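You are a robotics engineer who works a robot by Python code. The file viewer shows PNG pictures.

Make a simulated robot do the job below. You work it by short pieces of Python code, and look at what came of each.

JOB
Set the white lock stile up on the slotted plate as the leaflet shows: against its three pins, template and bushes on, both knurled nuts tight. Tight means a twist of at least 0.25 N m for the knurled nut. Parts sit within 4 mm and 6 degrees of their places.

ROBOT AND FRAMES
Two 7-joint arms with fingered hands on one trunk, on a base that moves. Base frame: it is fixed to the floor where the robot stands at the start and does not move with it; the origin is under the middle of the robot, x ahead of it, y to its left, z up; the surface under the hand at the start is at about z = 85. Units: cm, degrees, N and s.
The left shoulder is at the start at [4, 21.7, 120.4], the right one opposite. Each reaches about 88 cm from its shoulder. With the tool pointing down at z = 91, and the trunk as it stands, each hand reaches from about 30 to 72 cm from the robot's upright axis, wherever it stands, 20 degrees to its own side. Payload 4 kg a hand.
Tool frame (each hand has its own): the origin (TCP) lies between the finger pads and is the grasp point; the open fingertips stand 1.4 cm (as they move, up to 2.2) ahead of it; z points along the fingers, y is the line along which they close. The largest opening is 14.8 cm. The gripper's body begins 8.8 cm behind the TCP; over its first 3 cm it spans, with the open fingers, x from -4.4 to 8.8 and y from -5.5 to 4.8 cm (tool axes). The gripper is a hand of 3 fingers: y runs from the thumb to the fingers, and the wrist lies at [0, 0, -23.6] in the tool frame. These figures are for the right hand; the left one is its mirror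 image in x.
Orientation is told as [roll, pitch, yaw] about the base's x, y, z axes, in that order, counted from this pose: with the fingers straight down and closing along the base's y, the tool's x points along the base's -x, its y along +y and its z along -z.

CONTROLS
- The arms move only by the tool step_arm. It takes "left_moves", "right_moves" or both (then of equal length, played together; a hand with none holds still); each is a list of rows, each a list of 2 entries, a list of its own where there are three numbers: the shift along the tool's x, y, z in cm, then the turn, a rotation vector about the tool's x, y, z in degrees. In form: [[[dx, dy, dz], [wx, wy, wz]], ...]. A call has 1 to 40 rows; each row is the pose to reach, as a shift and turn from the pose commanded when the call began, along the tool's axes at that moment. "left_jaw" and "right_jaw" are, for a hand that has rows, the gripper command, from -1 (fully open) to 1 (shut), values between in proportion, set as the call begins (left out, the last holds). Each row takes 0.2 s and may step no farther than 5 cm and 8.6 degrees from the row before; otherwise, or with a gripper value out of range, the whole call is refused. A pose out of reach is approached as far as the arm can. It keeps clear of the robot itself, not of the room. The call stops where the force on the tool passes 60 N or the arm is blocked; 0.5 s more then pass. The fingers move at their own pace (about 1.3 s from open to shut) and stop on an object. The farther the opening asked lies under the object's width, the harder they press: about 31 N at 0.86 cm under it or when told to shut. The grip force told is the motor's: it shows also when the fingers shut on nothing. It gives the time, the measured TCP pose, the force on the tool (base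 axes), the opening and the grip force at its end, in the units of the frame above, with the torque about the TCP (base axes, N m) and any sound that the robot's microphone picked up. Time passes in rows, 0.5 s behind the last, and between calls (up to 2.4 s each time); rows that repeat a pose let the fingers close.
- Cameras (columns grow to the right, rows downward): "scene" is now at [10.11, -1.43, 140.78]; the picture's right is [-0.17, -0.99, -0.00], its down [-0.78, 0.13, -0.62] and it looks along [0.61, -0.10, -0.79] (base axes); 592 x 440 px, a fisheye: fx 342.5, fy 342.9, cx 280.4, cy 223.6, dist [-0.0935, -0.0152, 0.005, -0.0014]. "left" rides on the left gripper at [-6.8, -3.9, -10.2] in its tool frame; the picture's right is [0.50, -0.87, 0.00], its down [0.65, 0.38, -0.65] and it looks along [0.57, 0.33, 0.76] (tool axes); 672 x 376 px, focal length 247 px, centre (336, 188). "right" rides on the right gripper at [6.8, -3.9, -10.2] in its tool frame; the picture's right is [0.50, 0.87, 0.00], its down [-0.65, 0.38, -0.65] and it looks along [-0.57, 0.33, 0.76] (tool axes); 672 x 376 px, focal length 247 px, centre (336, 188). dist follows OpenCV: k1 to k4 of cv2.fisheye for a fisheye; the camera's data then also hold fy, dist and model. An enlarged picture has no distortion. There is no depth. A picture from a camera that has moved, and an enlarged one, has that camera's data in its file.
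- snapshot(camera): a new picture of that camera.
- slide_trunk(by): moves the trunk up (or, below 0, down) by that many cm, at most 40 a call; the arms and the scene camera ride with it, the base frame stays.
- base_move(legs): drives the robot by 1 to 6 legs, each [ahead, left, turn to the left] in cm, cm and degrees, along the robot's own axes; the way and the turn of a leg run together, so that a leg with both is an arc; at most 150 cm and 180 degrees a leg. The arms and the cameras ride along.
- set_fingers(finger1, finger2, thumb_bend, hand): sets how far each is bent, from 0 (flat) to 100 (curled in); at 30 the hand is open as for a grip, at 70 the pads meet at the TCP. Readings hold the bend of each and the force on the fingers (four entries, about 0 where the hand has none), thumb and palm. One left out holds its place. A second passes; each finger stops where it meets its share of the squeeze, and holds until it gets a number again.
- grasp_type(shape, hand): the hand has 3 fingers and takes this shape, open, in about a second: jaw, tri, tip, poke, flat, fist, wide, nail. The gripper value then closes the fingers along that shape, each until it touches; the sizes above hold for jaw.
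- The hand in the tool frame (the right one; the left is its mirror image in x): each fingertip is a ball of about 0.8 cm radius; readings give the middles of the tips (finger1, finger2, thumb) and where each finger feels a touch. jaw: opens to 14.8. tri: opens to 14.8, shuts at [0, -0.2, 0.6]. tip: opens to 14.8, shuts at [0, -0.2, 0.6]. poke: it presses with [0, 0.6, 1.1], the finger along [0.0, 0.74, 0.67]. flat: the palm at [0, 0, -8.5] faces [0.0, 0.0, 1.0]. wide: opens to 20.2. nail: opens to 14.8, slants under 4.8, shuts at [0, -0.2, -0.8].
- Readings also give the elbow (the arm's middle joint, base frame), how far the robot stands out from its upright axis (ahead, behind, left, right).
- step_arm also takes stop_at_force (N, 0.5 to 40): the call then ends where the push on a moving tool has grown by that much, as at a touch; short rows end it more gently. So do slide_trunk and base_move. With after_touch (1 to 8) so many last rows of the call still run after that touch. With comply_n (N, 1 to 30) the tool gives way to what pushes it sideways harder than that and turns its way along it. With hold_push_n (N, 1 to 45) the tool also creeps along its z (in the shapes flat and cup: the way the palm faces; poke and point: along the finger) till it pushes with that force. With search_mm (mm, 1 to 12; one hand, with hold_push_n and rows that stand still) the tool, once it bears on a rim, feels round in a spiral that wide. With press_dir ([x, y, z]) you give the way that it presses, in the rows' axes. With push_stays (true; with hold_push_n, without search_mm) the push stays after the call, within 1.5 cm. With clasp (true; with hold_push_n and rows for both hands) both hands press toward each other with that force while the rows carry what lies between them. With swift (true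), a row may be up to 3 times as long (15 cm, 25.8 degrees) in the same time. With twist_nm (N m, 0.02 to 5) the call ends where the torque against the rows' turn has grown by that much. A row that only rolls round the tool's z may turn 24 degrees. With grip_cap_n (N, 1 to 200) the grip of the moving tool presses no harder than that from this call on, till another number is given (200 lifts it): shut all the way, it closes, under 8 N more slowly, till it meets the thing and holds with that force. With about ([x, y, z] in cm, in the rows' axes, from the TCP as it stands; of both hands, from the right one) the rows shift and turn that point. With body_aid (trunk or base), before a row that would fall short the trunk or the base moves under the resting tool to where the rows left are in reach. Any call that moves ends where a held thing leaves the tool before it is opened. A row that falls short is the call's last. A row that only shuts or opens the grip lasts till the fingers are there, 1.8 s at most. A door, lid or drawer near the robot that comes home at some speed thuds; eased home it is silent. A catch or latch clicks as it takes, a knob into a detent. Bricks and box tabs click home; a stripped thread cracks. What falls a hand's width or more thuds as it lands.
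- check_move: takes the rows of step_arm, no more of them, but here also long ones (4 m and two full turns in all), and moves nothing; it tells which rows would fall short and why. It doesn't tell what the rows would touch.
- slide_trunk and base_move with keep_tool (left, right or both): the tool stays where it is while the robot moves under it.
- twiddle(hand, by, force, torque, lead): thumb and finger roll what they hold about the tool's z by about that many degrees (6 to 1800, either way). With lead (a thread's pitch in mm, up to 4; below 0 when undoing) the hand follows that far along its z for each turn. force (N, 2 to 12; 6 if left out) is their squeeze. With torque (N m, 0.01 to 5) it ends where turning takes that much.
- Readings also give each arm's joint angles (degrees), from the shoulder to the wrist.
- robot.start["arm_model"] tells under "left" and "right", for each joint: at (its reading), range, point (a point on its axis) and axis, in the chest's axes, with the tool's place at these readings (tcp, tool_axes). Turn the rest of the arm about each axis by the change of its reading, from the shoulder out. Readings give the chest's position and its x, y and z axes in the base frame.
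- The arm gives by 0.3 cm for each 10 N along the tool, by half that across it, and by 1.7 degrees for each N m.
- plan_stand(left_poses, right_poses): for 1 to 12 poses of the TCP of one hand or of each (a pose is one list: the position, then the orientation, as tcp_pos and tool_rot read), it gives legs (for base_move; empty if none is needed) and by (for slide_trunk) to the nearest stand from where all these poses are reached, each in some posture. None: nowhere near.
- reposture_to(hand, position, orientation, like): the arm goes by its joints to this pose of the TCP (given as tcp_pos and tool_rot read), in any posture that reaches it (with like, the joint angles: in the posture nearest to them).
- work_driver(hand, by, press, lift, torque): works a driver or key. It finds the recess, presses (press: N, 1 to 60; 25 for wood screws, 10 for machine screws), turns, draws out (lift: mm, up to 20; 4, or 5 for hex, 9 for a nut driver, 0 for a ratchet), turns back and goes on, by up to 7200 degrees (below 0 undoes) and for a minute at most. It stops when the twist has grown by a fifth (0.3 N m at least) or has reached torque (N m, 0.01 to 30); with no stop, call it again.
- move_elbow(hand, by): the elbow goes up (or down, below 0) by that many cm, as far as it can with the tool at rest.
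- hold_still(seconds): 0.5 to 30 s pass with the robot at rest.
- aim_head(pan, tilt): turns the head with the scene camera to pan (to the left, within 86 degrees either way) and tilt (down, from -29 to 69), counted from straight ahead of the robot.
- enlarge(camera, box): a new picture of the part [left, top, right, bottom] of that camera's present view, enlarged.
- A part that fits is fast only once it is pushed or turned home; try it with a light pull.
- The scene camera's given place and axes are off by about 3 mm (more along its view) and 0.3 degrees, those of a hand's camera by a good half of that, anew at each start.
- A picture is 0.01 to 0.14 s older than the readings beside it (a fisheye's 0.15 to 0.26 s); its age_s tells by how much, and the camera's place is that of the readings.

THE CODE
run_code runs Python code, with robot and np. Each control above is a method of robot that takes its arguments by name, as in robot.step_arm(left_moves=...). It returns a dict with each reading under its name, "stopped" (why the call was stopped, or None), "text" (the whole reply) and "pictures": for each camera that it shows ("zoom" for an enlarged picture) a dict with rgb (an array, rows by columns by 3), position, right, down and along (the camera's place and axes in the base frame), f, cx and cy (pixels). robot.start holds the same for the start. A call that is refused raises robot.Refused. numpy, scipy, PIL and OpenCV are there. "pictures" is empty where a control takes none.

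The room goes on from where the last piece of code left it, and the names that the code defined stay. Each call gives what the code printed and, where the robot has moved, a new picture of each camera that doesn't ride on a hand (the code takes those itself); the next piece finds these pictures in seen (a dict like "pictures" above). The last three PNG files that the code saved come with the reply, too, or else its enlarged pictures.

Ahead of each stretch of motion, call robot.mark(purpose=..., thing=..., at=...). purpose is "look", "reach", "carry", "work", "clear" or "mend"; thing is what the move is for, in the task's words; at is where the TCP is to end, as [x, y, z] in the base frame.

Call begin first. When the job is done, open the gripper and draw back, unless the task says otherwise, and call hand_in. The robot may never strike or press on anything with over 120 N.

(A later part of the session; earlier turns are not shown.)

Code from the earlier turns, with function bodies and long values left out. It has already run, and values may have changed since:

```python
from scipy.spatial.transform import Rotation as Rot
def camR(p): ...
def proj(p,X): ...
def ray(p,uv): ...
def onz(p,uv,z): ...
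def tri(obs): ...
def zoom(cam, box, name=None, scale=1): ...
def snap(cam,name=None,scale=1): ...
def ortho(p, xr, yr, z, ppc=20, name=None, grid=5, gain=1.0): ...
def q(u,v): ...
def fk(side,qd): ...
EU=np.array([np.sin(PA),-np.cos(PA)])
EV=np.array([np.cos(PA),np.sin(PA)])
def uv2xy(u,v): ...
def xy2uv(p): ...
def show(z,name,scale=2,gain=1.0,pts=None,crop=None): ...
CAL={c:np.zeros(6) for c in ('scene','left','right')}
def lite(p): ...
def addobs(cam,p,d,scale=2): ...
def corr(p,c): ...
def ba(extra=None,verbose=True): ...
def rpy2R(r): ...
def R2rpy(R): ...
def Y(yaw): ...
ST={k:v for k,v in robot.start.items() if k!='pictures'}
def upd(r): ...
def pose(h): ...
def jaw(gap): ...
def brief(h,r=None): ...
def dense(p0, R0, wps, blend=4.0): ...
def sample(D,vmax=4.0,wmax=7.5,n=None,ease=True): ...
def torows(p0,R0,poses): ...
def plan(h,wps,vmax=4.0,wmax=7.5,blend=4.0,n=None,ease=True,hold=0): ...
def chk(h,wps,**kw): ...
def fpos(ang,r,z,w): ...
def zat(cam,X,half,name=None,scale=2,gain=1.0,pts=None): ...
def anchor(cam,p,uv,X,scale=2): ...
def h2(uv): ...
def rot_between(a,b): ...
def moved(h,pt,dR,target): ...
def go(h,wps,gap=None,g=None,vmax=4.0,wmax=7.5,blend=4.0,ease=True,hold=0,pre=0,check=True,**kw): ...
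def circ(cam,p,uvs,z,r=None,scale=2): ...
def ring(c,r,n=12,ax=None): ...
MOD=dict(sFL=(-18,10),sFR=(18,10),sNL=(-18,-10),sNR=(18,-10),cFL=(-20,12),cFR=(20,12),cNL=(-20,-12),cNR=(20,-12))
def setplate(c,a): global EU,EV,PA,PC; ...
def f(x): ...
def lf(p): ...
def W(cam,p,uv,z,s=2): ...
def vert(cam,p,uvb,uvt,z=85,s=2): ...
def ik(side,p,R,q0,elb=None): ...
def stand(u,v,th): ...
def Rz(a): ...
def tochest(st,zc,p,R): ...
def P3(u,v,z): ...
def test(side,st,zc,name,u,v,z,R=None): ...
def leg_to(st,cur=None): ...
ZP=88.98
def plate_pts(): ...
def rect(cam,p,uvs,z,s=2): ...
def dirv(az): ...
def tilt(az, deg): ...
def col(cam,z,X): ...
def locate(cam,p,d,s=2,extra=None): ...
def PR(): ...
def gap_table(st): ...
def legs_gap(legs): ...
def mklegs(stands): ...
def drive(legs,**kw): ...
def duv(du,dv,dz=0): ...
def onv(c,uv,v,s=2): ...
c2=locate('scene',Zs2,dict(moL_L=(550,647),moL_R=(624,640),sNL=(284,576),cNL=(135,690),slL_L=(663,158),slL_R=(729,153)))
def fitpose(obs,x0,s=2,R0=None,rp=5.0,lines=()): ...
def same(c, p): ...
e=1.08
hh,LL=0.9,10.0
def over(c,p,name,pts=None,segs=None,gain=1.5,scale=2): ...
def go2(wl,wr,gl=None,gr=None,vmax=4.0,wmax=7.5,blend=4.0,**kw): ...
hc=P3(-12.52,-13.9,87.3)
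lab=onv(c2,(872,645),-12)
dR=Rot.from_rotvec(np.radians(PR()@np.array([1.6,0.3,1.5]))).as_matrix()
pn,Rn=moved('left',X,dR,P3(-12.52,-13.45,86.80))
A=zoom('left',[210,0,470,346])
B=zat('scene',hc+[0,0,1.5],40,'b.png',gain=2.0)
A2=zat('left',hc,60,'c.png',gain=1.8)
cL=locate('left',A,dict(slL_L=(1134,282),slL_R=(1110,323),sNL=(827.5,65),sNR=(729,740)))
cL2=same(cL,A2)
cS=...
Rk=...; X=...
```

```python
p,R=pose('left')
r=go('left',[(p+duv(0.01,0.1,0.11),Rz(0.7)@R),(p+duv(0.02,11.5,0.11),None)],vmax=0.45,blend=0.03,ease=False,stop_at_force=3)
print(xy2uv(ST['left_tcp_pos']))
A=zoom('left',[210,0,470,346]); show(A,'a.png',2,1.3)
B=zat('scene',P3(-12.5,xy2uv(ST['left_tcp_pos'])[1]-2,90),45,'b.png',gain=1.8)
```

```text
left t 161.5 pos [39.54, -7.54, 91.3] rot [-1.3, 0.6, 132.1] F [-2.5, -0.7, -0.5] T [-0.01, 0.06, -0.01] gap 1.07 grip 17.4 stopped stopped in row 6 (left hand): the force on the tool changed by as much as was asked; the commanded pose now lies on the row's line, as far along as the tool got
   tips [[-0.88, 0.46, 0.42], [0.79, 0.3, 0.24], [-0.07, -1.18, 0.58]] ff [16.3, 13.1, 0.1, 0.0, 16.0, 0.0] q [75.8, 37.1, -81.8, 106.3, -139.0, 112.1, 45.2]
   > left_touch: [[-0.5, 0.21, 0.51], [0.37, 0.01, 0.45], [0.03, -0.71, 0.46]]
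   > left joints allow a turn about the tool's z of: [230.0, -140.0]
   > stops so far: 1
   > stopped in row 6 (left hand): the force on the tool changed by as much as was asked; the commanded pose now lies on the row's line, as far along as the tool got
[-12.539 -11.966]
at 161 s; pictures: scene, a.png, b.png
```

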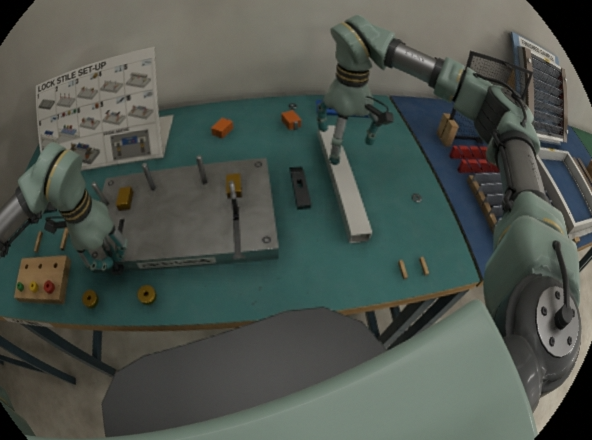

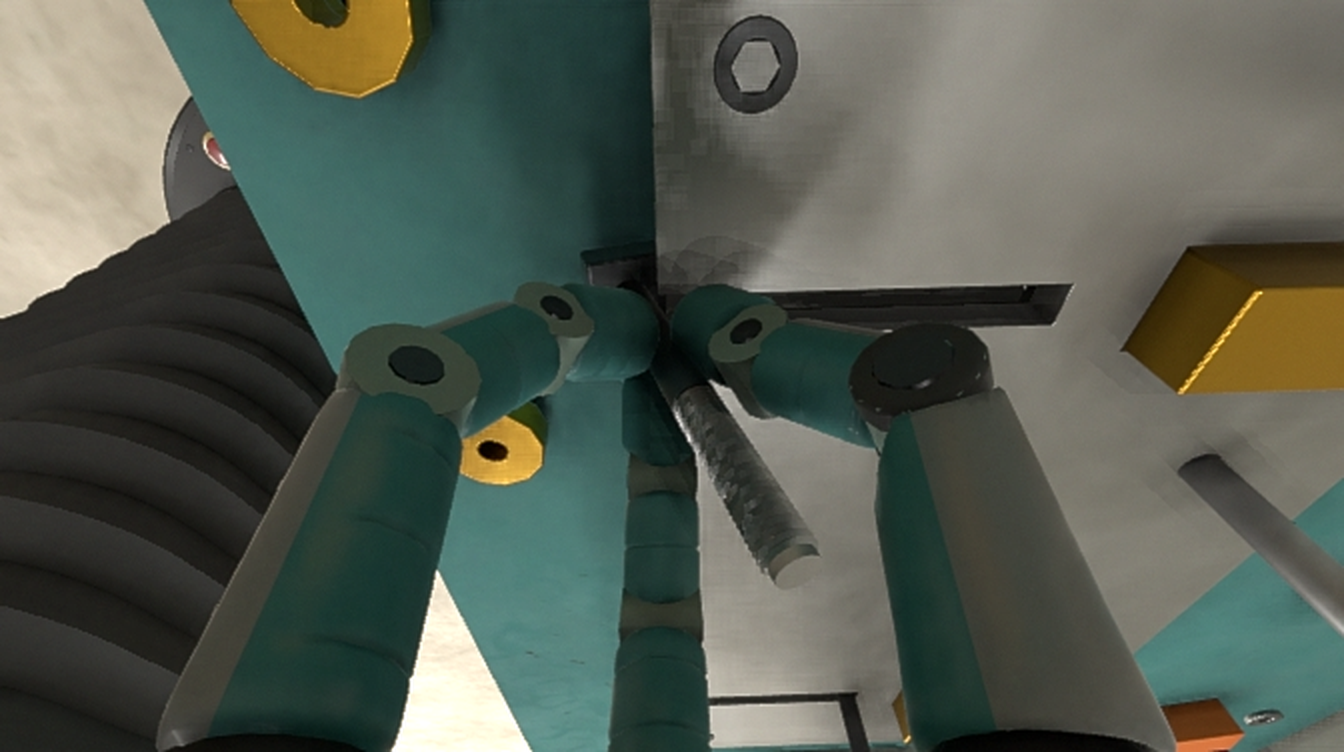

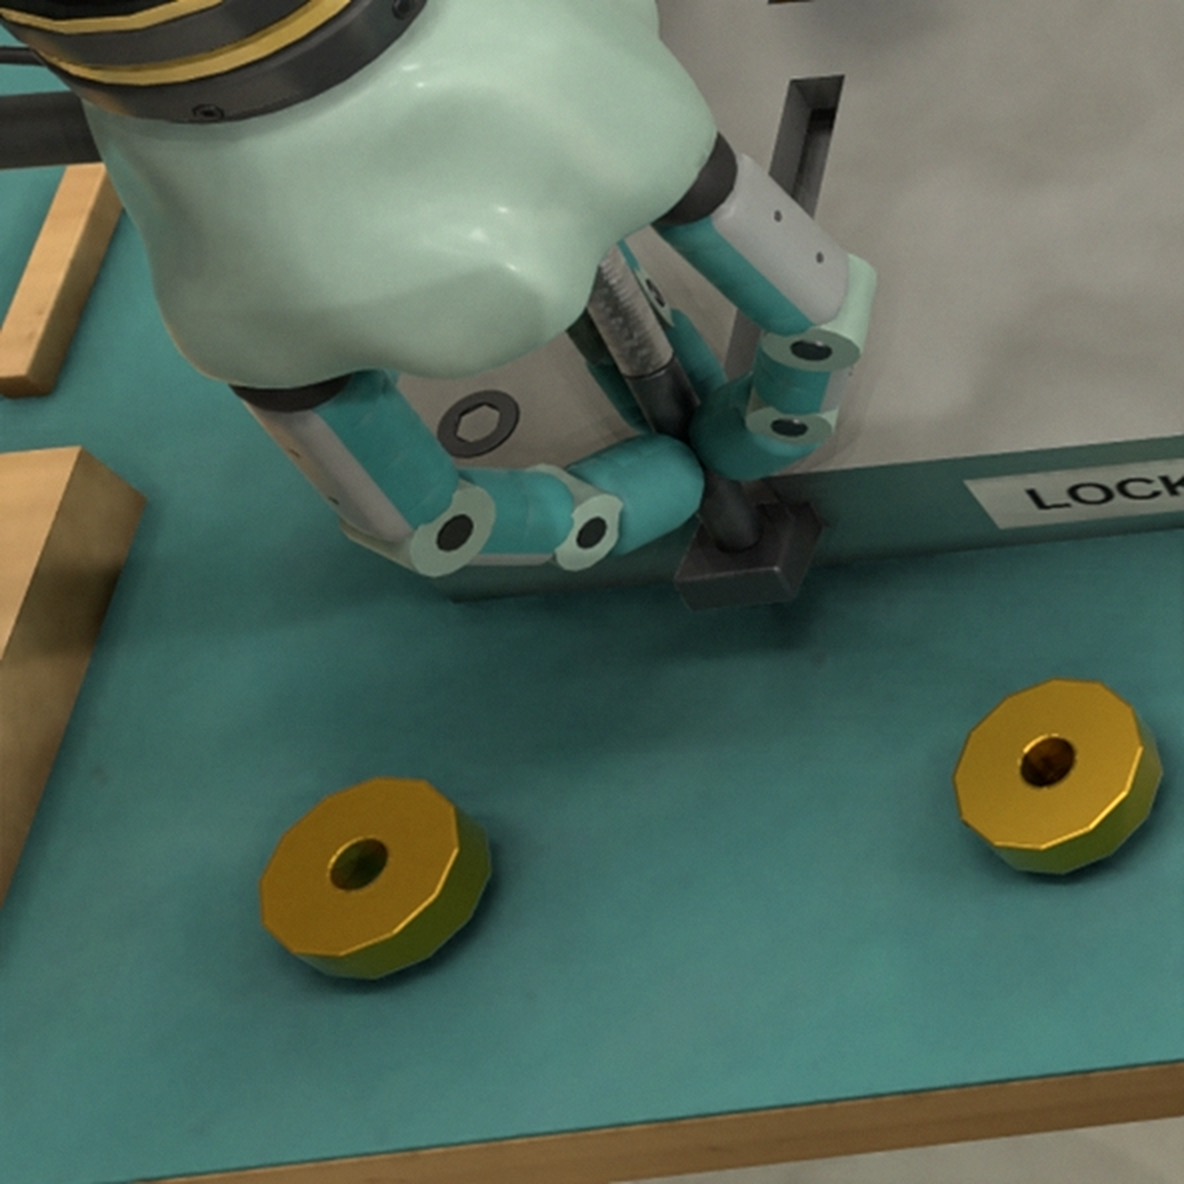

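```python
cL=locate('left',A,dict(slL_L=(1074,284),slL_R=(1053,325),sNL=(756,64)))
cS=locate('scene',B,dict(slL_L=(789,79),slL_R=(846,74),sNL=(479,424)),extra=[(P3(-11.30,-12,86.74),(829,524)),(P3(lab[0],-12,lab[1]),(963,479)),(P3(-5.988,-18.027,86.6),(1048,760)),(P3(-19.428,-18.66,86.6),(358,864))])
X,Rk=fitpose([(cL,(-e,-e,.02),(584,252)),(cL,(-e,-e,hh-.02),(583,266)),(cL,(0,0,LL),(797,570)),
 (cS,(-e,-e,hh-.02),(674,581)),(cS,(e,-e,hh-.02),(778,569)),(cS,(e,e,hh-.02),(803,503)),(cS,(-e,-e,.02),(691,611)),(cS,(e,-e,.02),(793,599))],hc,lines=[(cS,(0,0,0),(0,0,1),(612,270))],rp=30)
for a in (-1.1,1.1):
  for zz in (0,0.9):
    P=X+Rk@[a,1.1,zz]; print(xy2uv(P),P[2].round(2))
B4=zat('scene',P3(-12.3,-12,87),20,'b.png',gain=2.6)
Ar=zat('right',P3(-12.3,-12,87),40,'a.png',gain=1.6)
```

```text
locate left [ 0.01 -0.03 -0.01  0.03  0.16 -0.19] res 0.036
  locate scene [-0.07  0.06  0.06  0.03  0.03  0.04] res 0.041
  fit uv [-12.55  -13.058] z 87.0 rot(u,v,z) [-17.77   0.49   0.92] res [0.17 0.07 0.02 0.03 0.04 0.16 0.07 0.02 0.  ]
[-13.669 -12.026] 86.68
[-13.664 -11.752] 87.53
[-11.469 -11.994] 86.65
[-11.464 -11.72 ] 87.51
at 161 s; pictures: b.png, a.png
```

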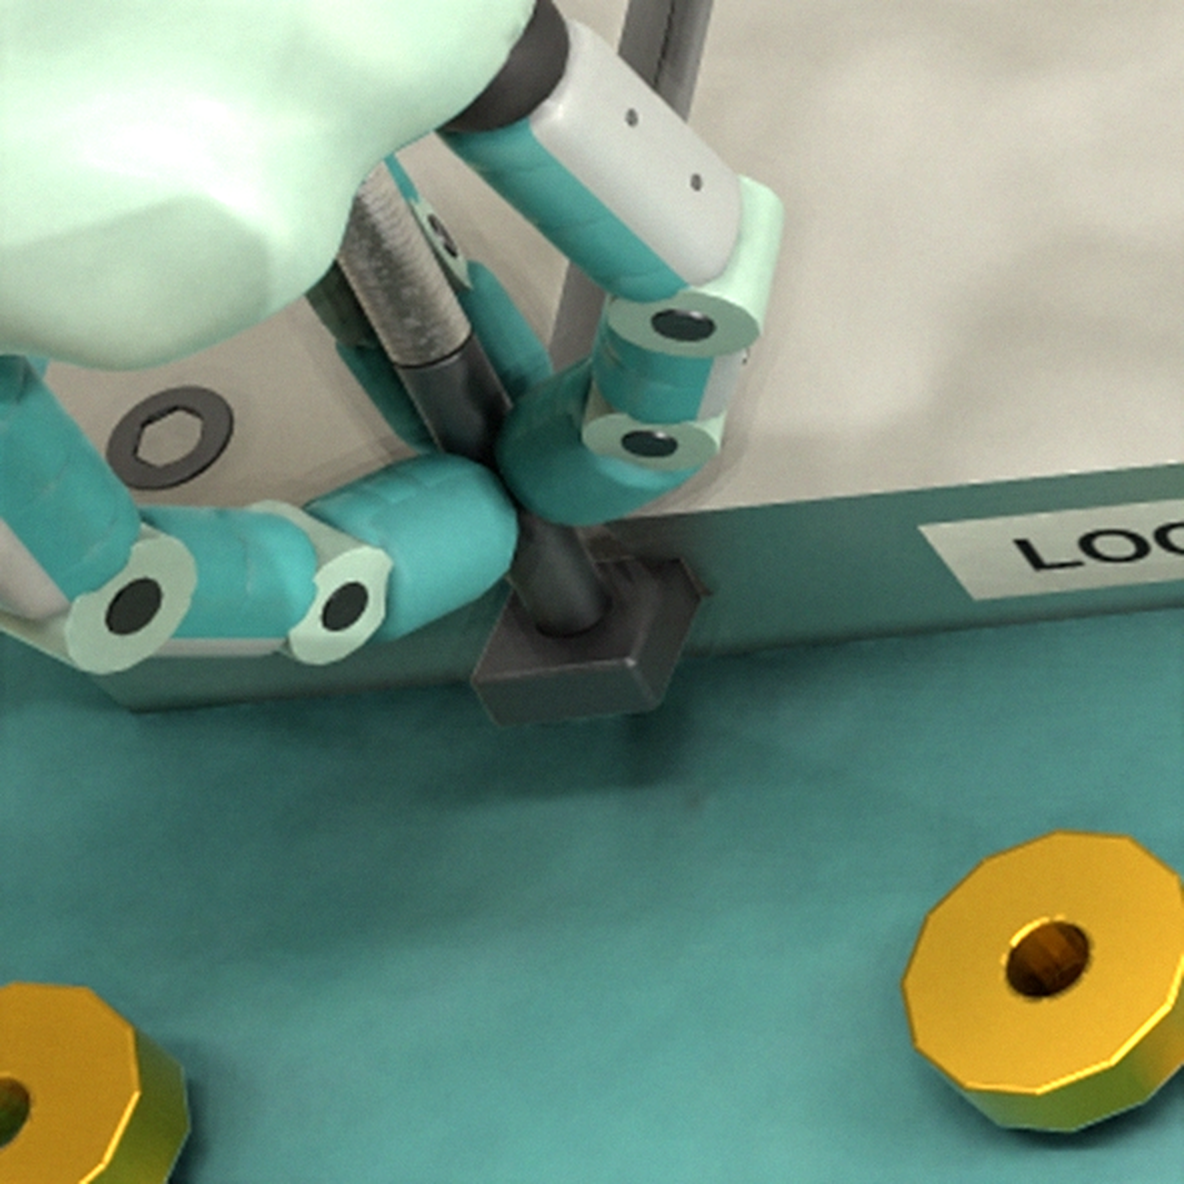

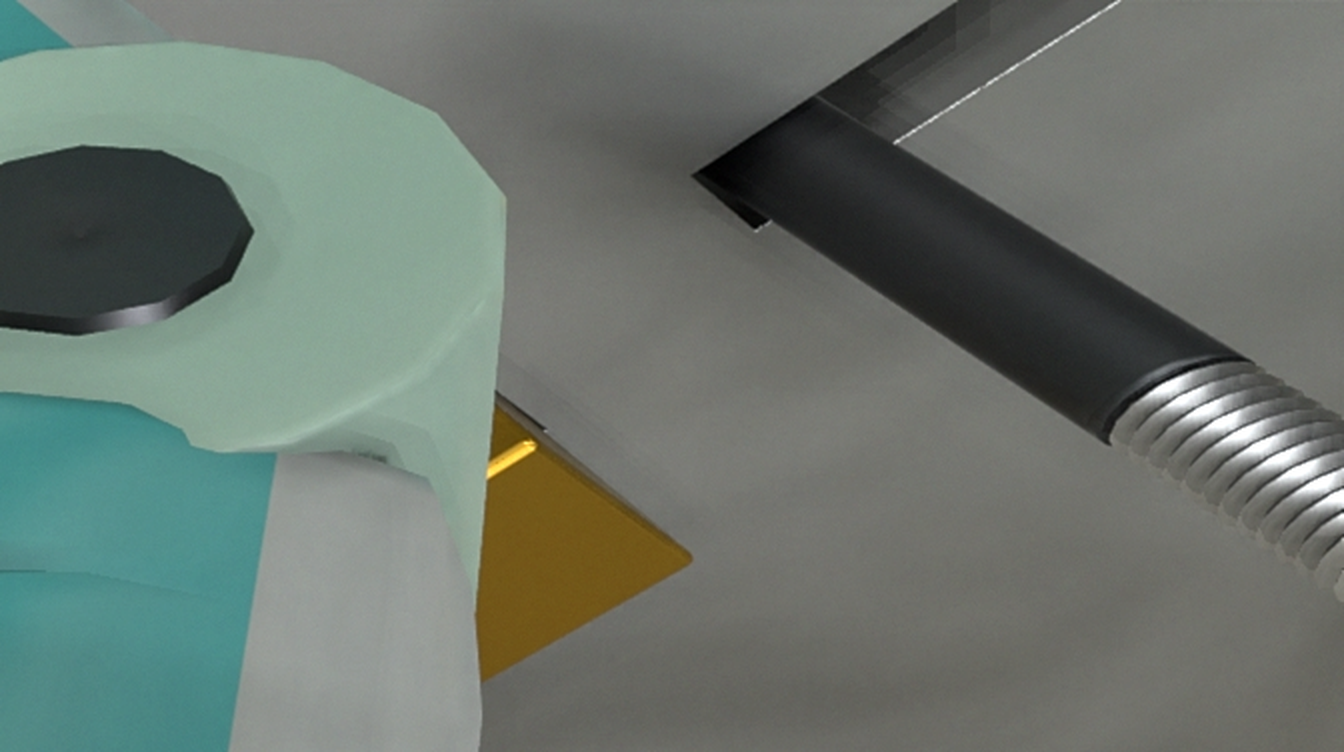

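```python
robot.mark(purpose="mend",thing="second T-bolt",at=P3(-12.52,-14,91.3).tolist())
dR=Rot.from_rotvec(np.radians(13)*np.array([*EU,0])).as_matrix()
pn,Rn=moved('left',X,dR,P3(-12.53,-13.9,86.95))
r=go('left',[(pn,Rn)],vmax=0.6,wmax=3.5)
A=zoom('left',[210,0,470,346]); show(A,'a.png',2,1.3)
B=zat('scene',P3(-12.5,-12.5,89),45,'b.png',gain=2.1)
A2=zat('left',hc,60,'c.png',gain=1.8)
```

```text
left t 163.1 pos [37.71, -7.97, 91.26] rot [-12.9, 7.3, 131.3] F [-0.4, 0.8, -0.7] T [0.03, -0.02, 0.01] gap 1.05 grip 15.0 stopped None
   tips [[-0.93, 0.43, 0.52], [0.8, 0.36, 0.42], [0.07, -1.18, 0.5]] ff [11.1, 11.0, 0.0, 0.0, 14.3, 0.0] q [70.7, 44.1, -79.4, 122.6, -149.9, 105.9, 56.6]
   > left_touch: [[-0.52, -0.02, 0.53], [0.4, 0.05, 0.37], [0.03, -0.72, 0.55]]
   > left joints allow a turn about the tool's z of: [270.0, -130.0]
   > stops so far: 1
at 163 s; pictures: scene, a.png, b.png, c.png
```

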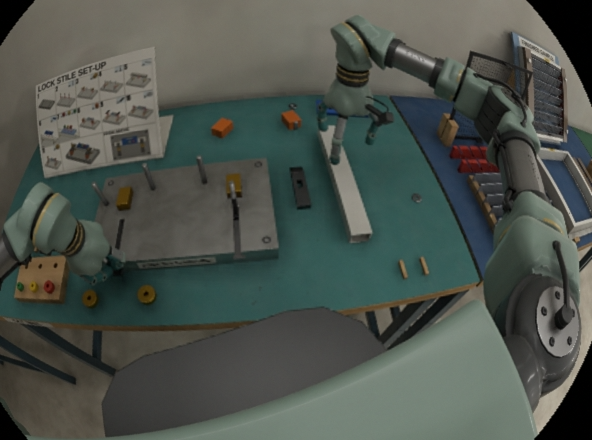

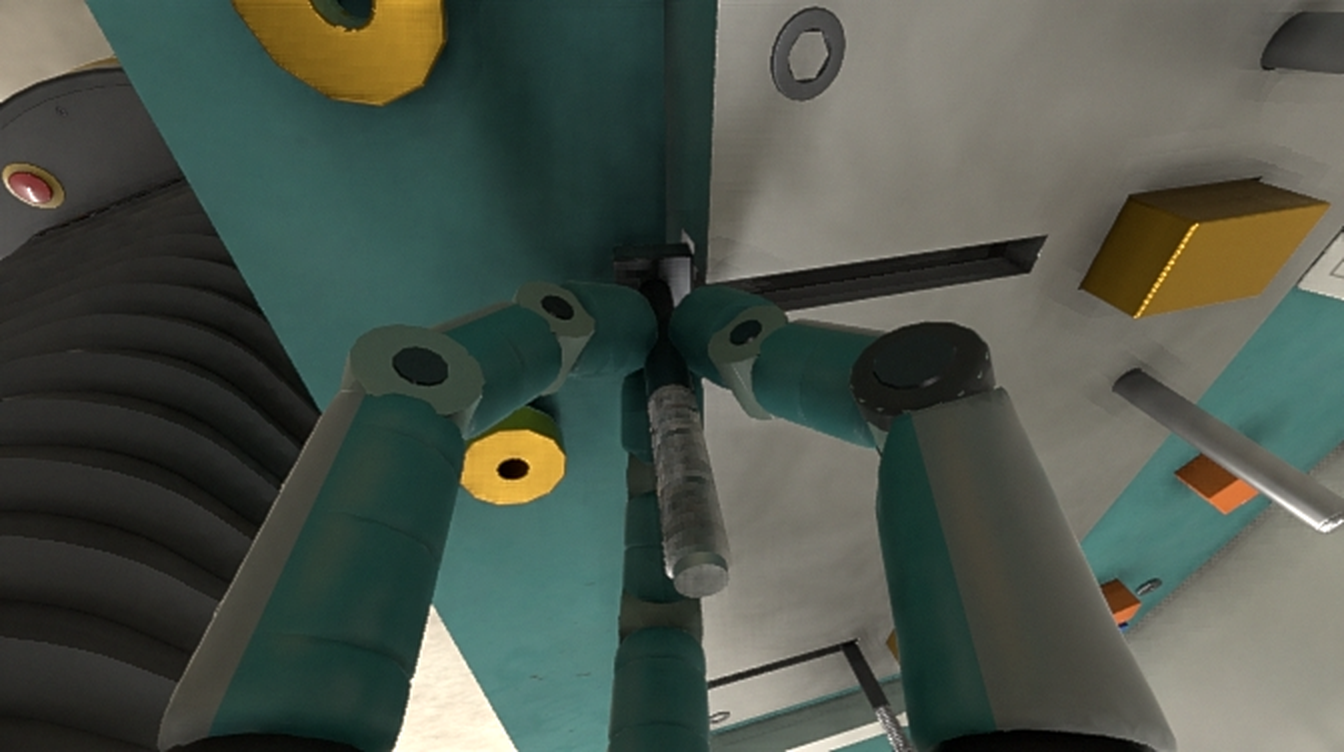

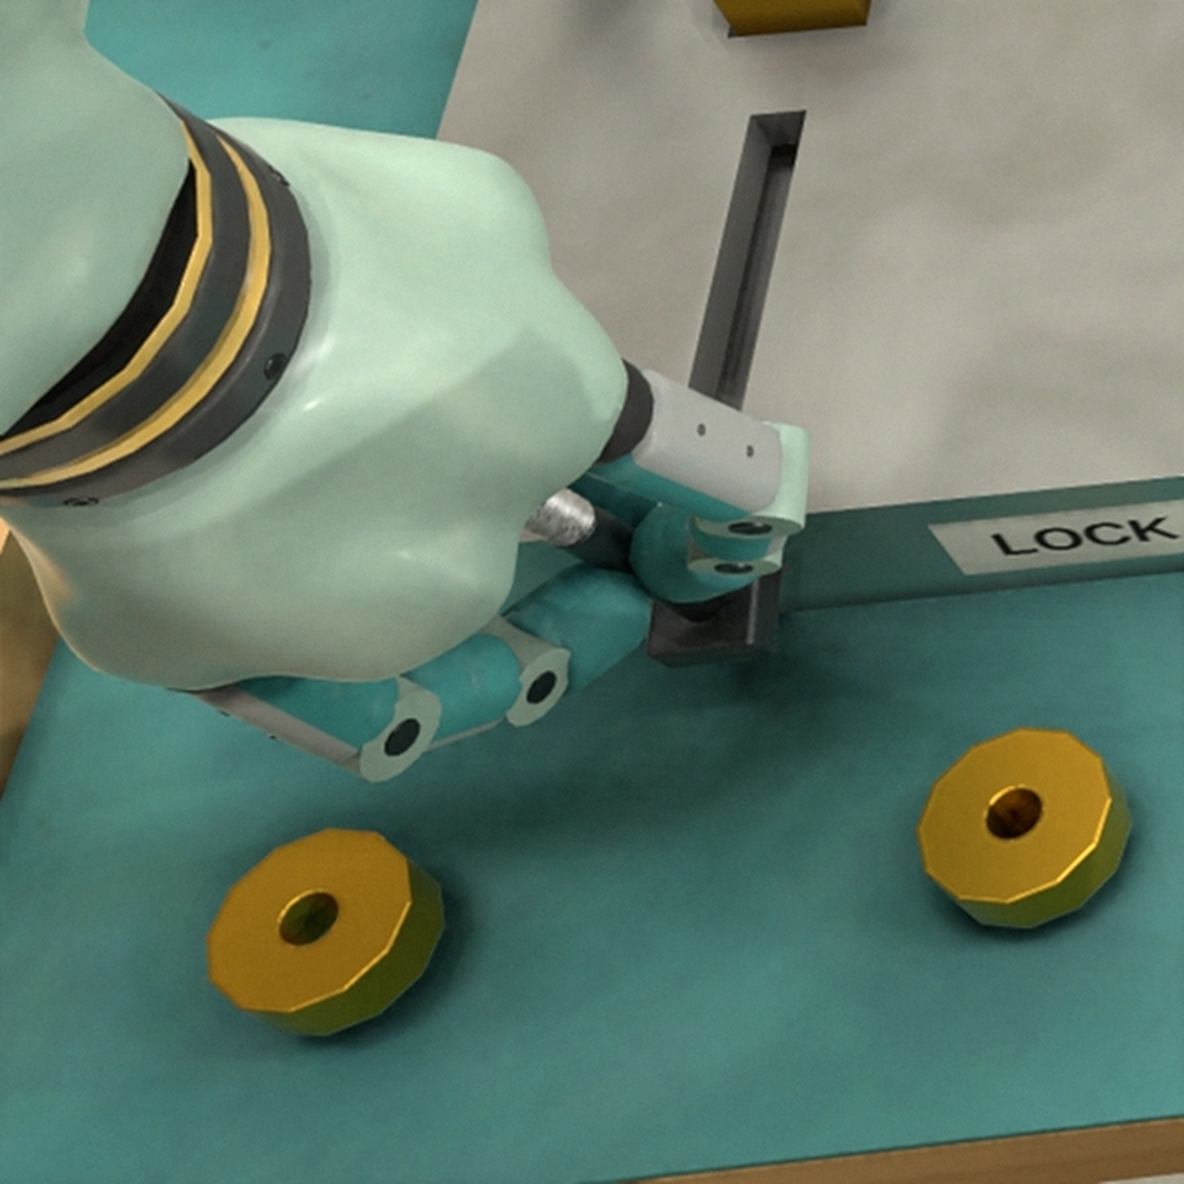

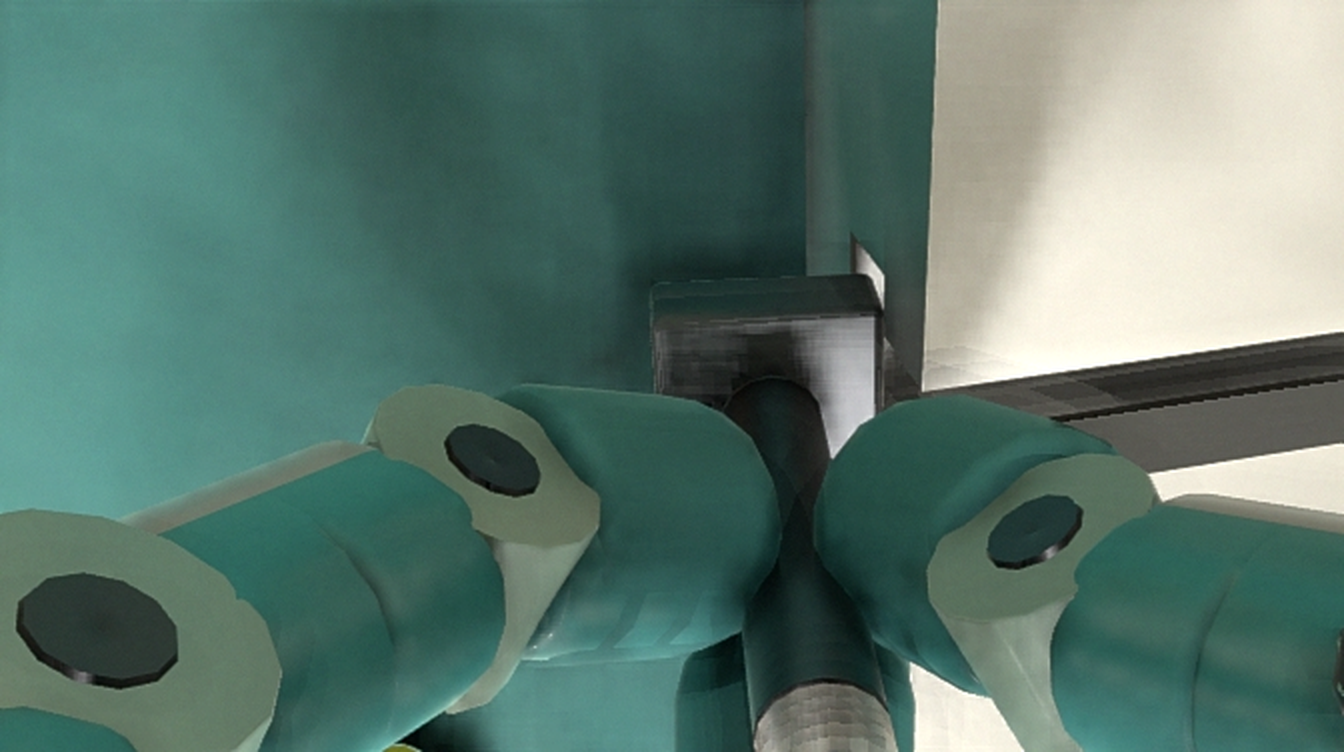

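```python
def conv(p_from,uv,p_to):
    return ((uv[0]/2-p_from['cx'])/p_from['f']*p_to['f']+p_to['cx'])*2, ((uv[1]/2-p_from['cy'])/p_from['f']*p_to['f']+p_to['cy'])*2
cL=locate('left',A,dict(slL_L=(1048,235),slL_R=(1030,273),sNL=(808,54),moL_L=conv(A2,(921,391),A),sNR=(719,717)))
cL2=same(cL,A2); print('T corners',onv(cL2,(851,232),-12),onv(cL2,(885,276),-12),'bottom edge',onv(cL2,(806,150),-12))
cS=locate('scene',B,dict(slL_L=(749,116),slL_R=(806,110)),extra=[(P3(lab[0],-12,lab[1]),(928,525)),(P3(-5.988,-18.027,86.6),(1015,812)),(P3(-19.428,-18.66,86.6),(307,917))])
X,Rk=fitpose([(cL2,(-e,-e,.02),(653,284)),(cL2,(-e,e,.02),(868,274)),(cL2,(-e,-e,hh-.02),(653,322)),(cL2,(-e,e,hh-.02),(880,313)),(cL,(0,0,LL),(701,581)),
 (cS,(-e,-e,hh-.02),(647,652)),(cS,(e,-e,hh-.02),(750,642)),(cS,(-e,-e,.02),(667,666)),(cS,(e,-e,.02),(771,655))],hc,lines=[(cS,(0,0,0),(0,0,1),(560,514))],rp=30)
for a in (-1.1,1.1):
    P=X+Rk@[a,1.1,0]; print(xy2uv(P),P[2].round(2))
```

```text
locate left [-0.03 -0.09  0.01  0.19  0.   -0.02] res 0.052
T corners [-13.72  86.73] [-13.74  87.84] bottom edge [-13.95  85.06]
  locate scene [-0.08  0.08 -0.03  0.05  0.07  0.03] res 0.045
  fit uv [-12.371 -12.967] z 87.01 rot(u,v,z) [10.01 -2.26 -0.23] res [0.04 0.06 0.02 0.05 0.03 0.08 0.03 0.03 0.01 0.03]
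[-13.47  -11.875] 87.16
[-11.272 -11.892] 87.25
at 163 s; pictures: none, as the robot has not moved
```

```python
print(X, xy2uv(X[:2]) if True else None, Rk)
print(pose('left'))
```

```text
[38.605 -7.933 87.013] [-12.371 -12.967] [[ 0.223  0.958 -0.178]
 [-0.974  0.226 -0.001]
 [ 0.039  0.174  0.984]]
(array([37.71, -7.97, 91.26]), array([[ 0.655, -0.714,  0.249],
       [-0.745, -0.665,  0.054],
       [ 0.127, -0.221, -0.967]]))
at 163 s; pictures: none, as the robot has not moved
```

```python
robot.mark(purpose="mend", thing="left T-bolt", at=[38.2,-8.2,91.1])
p,R=pose('left')
p1=p+np.array([*(-0.5*EV),0])
pn,Rn=moved('left',X,PR()@Rk.T,P3(-12.52,-13.45,86.83))
print(pn, Rn)
r=go('left',[(p1,R),(pn,Rn)],vmax=0.4,wmax=2.5,blend=0.3,stop_at_force=4)
zl=zat('left',P3(-12.52,-12.8,87.6),45,'a.png',gain=1.3)
zs=zat('scene',P3(-12.52,-13,89),37,'b.png',gain=1.2)
pl=snap('left','c.png',2)
```

```text
[37.977 -7.931 91.168] [[ 0.67  -0.739  0.073]
 [-0.742 -0.668  0.053]
 [ 0.009 -0.09  -0.996]]
left t 165.3 pos [37.91, -8.0, 91.27] rot [-5.3, 0.0, 132.1] F [0.2, 0.7, -0.4] T [0.01, -0.03, 0.01] gap 1.05 grip 14.8 stopped None
   tips [[-0.93, 0.43, 0.52], [0.8, 0.36, 0.42], [0.07, -1.18, 0.5]] ff [11.2, 11.3, 0.0, 0.0, 14.9, 0.0] q [75.5, 38.9, -82.8, 113.5, -143.6, 112.6, 50.1]
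   > left_touch: [[-0.52, 0.16, 0.49], [0.39, 0.14, 0.34], [0.01, -0.73, 0.51]]
   > left joints allow a turn about the tool's z of: [250.0, -140.0]
   > stops so far: 1
at 165 s; pictures: scene, a.png, b.png, c.png
```

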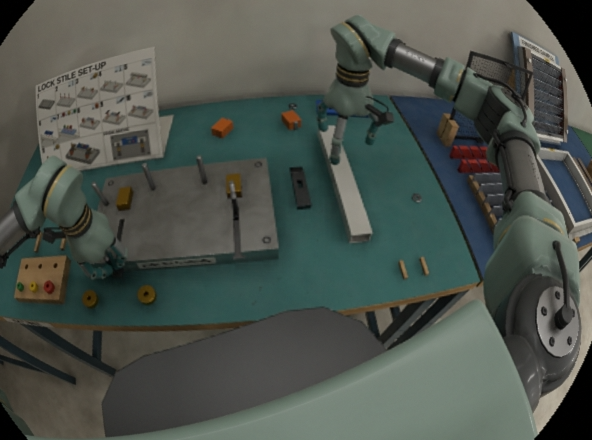

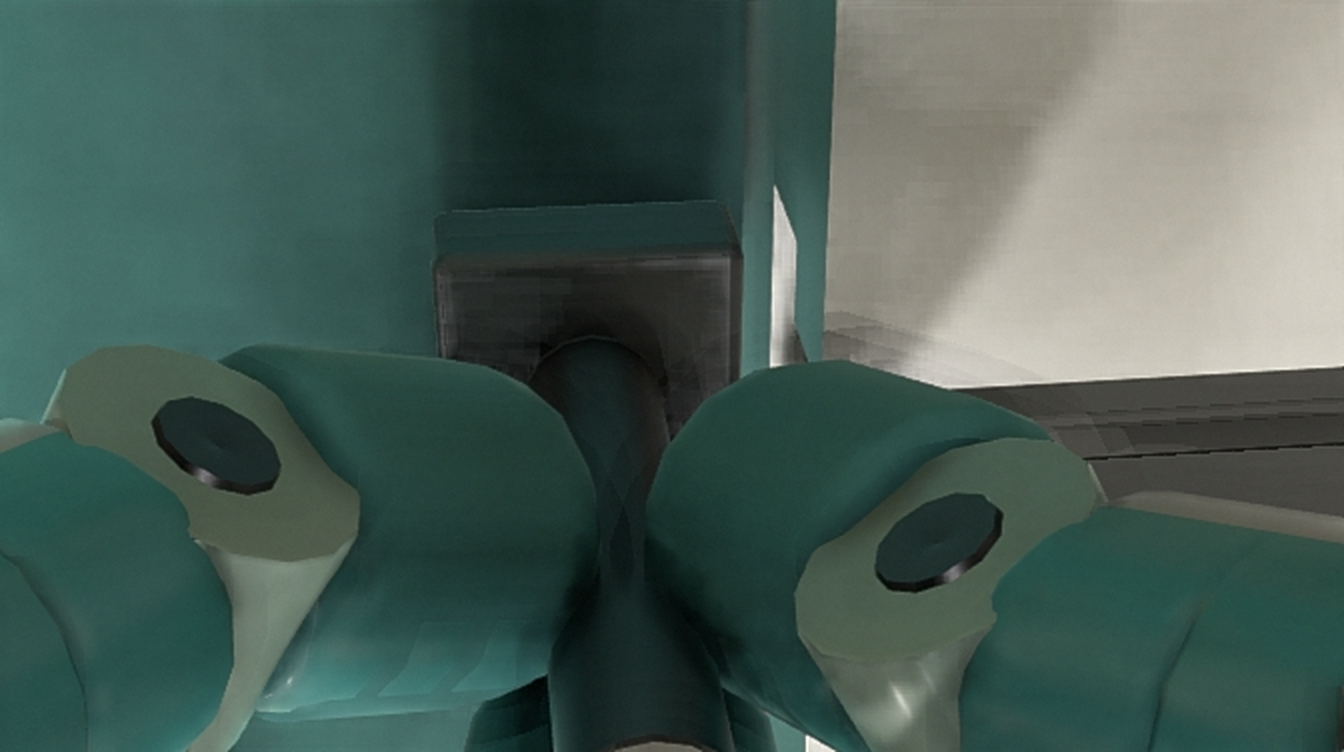

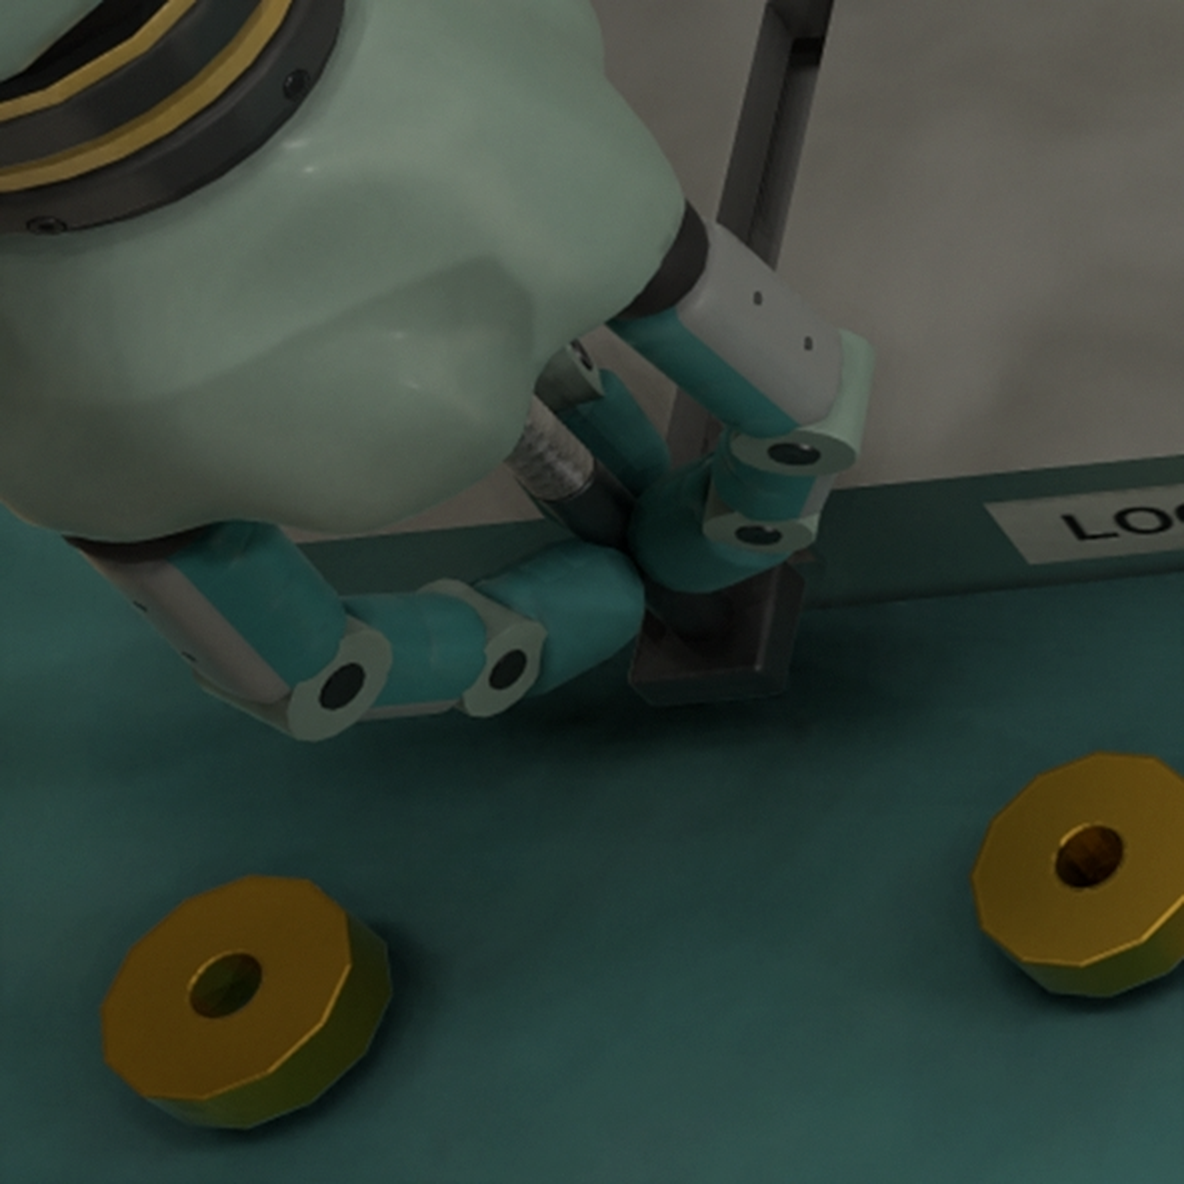

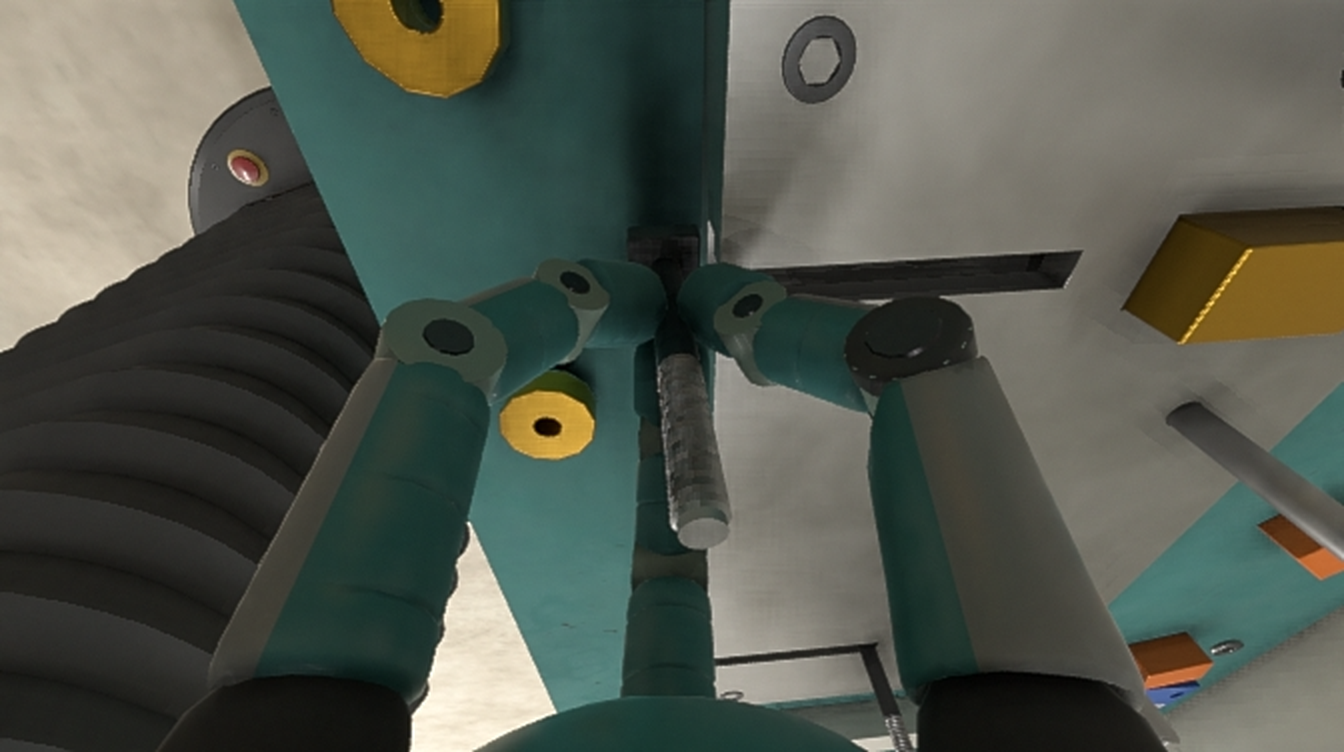

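```python
print(MOD)
c0=corr(pl,CAL['left'])
for n in MOD: 
    uv=proj(c0,P3(*MOD[n],ZP))[0]*2
    if 0<uv[0]<1344 and 0<uv[1]<752: print(n,uv.round(0))
cl=locate('left',pl,{'sNL':(819,60),'slL_L':(1083,250),'slL_R':(1066,288)})
```

```text
{'sFL': (-18, 10), 'sFR': (18, 10), 'sNL': (-18, -10), 'sNR': (18, -10), 'cFL': (-20, 12), 'cFR': (20, 12), 'cNL': (-20, -12), 'cNR': (20, -12), 'h1': (-17.65, 3.5), 'h2': (-6, 6.35), 'h3': (6, 6.35), 'pkL_FL': (-14.08, 6.06), 'pkL_FR': (-10.959999999999999, 6.06), 'pkL_NL': (-14.08, 0.95), 'pkL_NR': (-10.959999999999999, 0.95), 'slL_L': (-13.129999999999999, -1.39), 'slL_R': (-11.91, -1.39), 'moL_L': (-13.129999999999999, -12), 'moL_R': (-11.91, -12), 'pkR_FL': (10.959999999999999, 6.06), 'pkR_FR': (14.08, 6.06), 'pkR_NL': (10.959999999999999, 0.95), 'pkR_NR': (14.08, 0.95), 'slR_L': (11.91, -1.39), 'slR_R': (13.129999999999999, -1.39), 'moR_L': (11.91, -12), 'moR_R': (13.129999999999999, -12)}
sFR [1019.  664.]
sNL [818.  56.]
sNR [733. 693.]
cFR [1035.  673.]
cNR [702. 707.]
h2 [1185.  410.]
h3 [1046.  576.]
pkL_FR [1272.  296.]
pkL_NL [1182.  209.]
pkL_NR [1121.  306.]
slL_L [1085.  246.]
slL_R [1065.  284.]
moL_L [720. 267.]
moL_R [718. 305.]
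pkR_FL [1005.  620.]
pkR_FR [985. 644.]
pkR_NL [922. 628.]
pkR_NR [907. 651.]
slR_L [879. 639.]
slR_R [875. 648.]
moR_L [704. 656.]
moR_R [704. 665.]
  locate left [-0.   -0.08  0.02  0.05  0.06 -0.1 ] res 0.061
at 165 s; pictures: none, as the robot has not moved
```

```python
czl=same(cl,zl); czs=corr(zs,CAL['scene'])
obs=[(czl,(-e,-e,hh),(433,262)),(czl,(-e,e,hh),(743,250)),(czl,(-e,-e,0),(437,212)),(czl,(-e,e,0),(722,199)),(cl,(0,0,LL),(704,532)),
     (czs,(-e,-e,hh),(628,682)),(czs,(e,-e,hh),(768,673)),(czs,(e,-e,0),(787,692)),(czs,(-e,-e,0),(648,706)),(czs,(e,e,hh),(797,560))]
X,Rk=fitpose(obs,P3(-12.5,-13.4,86.9))
X2,Rk2=fitpose(obs[:5],P3(-12.5,-13.4,86.9))
print('cavity', onv(czl,(775,184),-12), onv(czl,(796,238),-12))
```

```text
fit uv [-12.508 -13.426] z 86.56 rot(u,v,z) [-0.16  2.38 -0.88] res [0.03 0.01 0.02 0.04 0.02 0.04 0.03 0.08 0.07 0.09]
  fit uv [-12.512 -13.438] z 86.58 rot(u,v,z) [-0.13  2.   -0.68] res [0.02 0.01 0.03 0.03 0.  ]
cavity [-13.72  86.74] [-13.73  87.79]
at 165 s; pictures: none, as the robot has not moved
```

```python
pn,Rn=moved('left',X,PR()@Rk.T,P3(-12.52,-13.25,86.83))
r=go('left',[(pn,Rn)],vmax=0.3,wmax=2.0,stop_at_force=4)
zl=zat('left',P3(-12.52,-12.8,87.6),45,'a.png',gain=1.5)
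zs=zat('scene',P3(-12.52,-13,89),37,'b.png',gain=1.6)
pl=snap('left','c.png',2)
```

```text
left t 166.4 pos [38.07, -7.74, 91.58] rot [-4.3, 2.1, 133.2] F [0.9, -0.2, 0.0] T [-0.04, 0.01, 0.02] gap 1.05 grip 15.1 stopped None
   tips [[-0.93, 0.43, 0.52], [0.8, 0.36, 0.42], [0.07, -1.18, 0.5]] ff [11.0, 11.2, 0.0, 0.0, 15.0, 0.1] q [74.5, 40.0, -80.8, 112.9, -141.8, 111.3, 50.0]
   > left_touch: [[-0.44, 0.19, 0.41], [0.34, 0.15, 0.38], [-0.03, -0.76, 0.49]]
   > left joints allow a turn about the tool's z of: [240.0, -140.0]
   > stops so far: 1
at 166 s; pictures: scene, a.png, b.png, c.png
```

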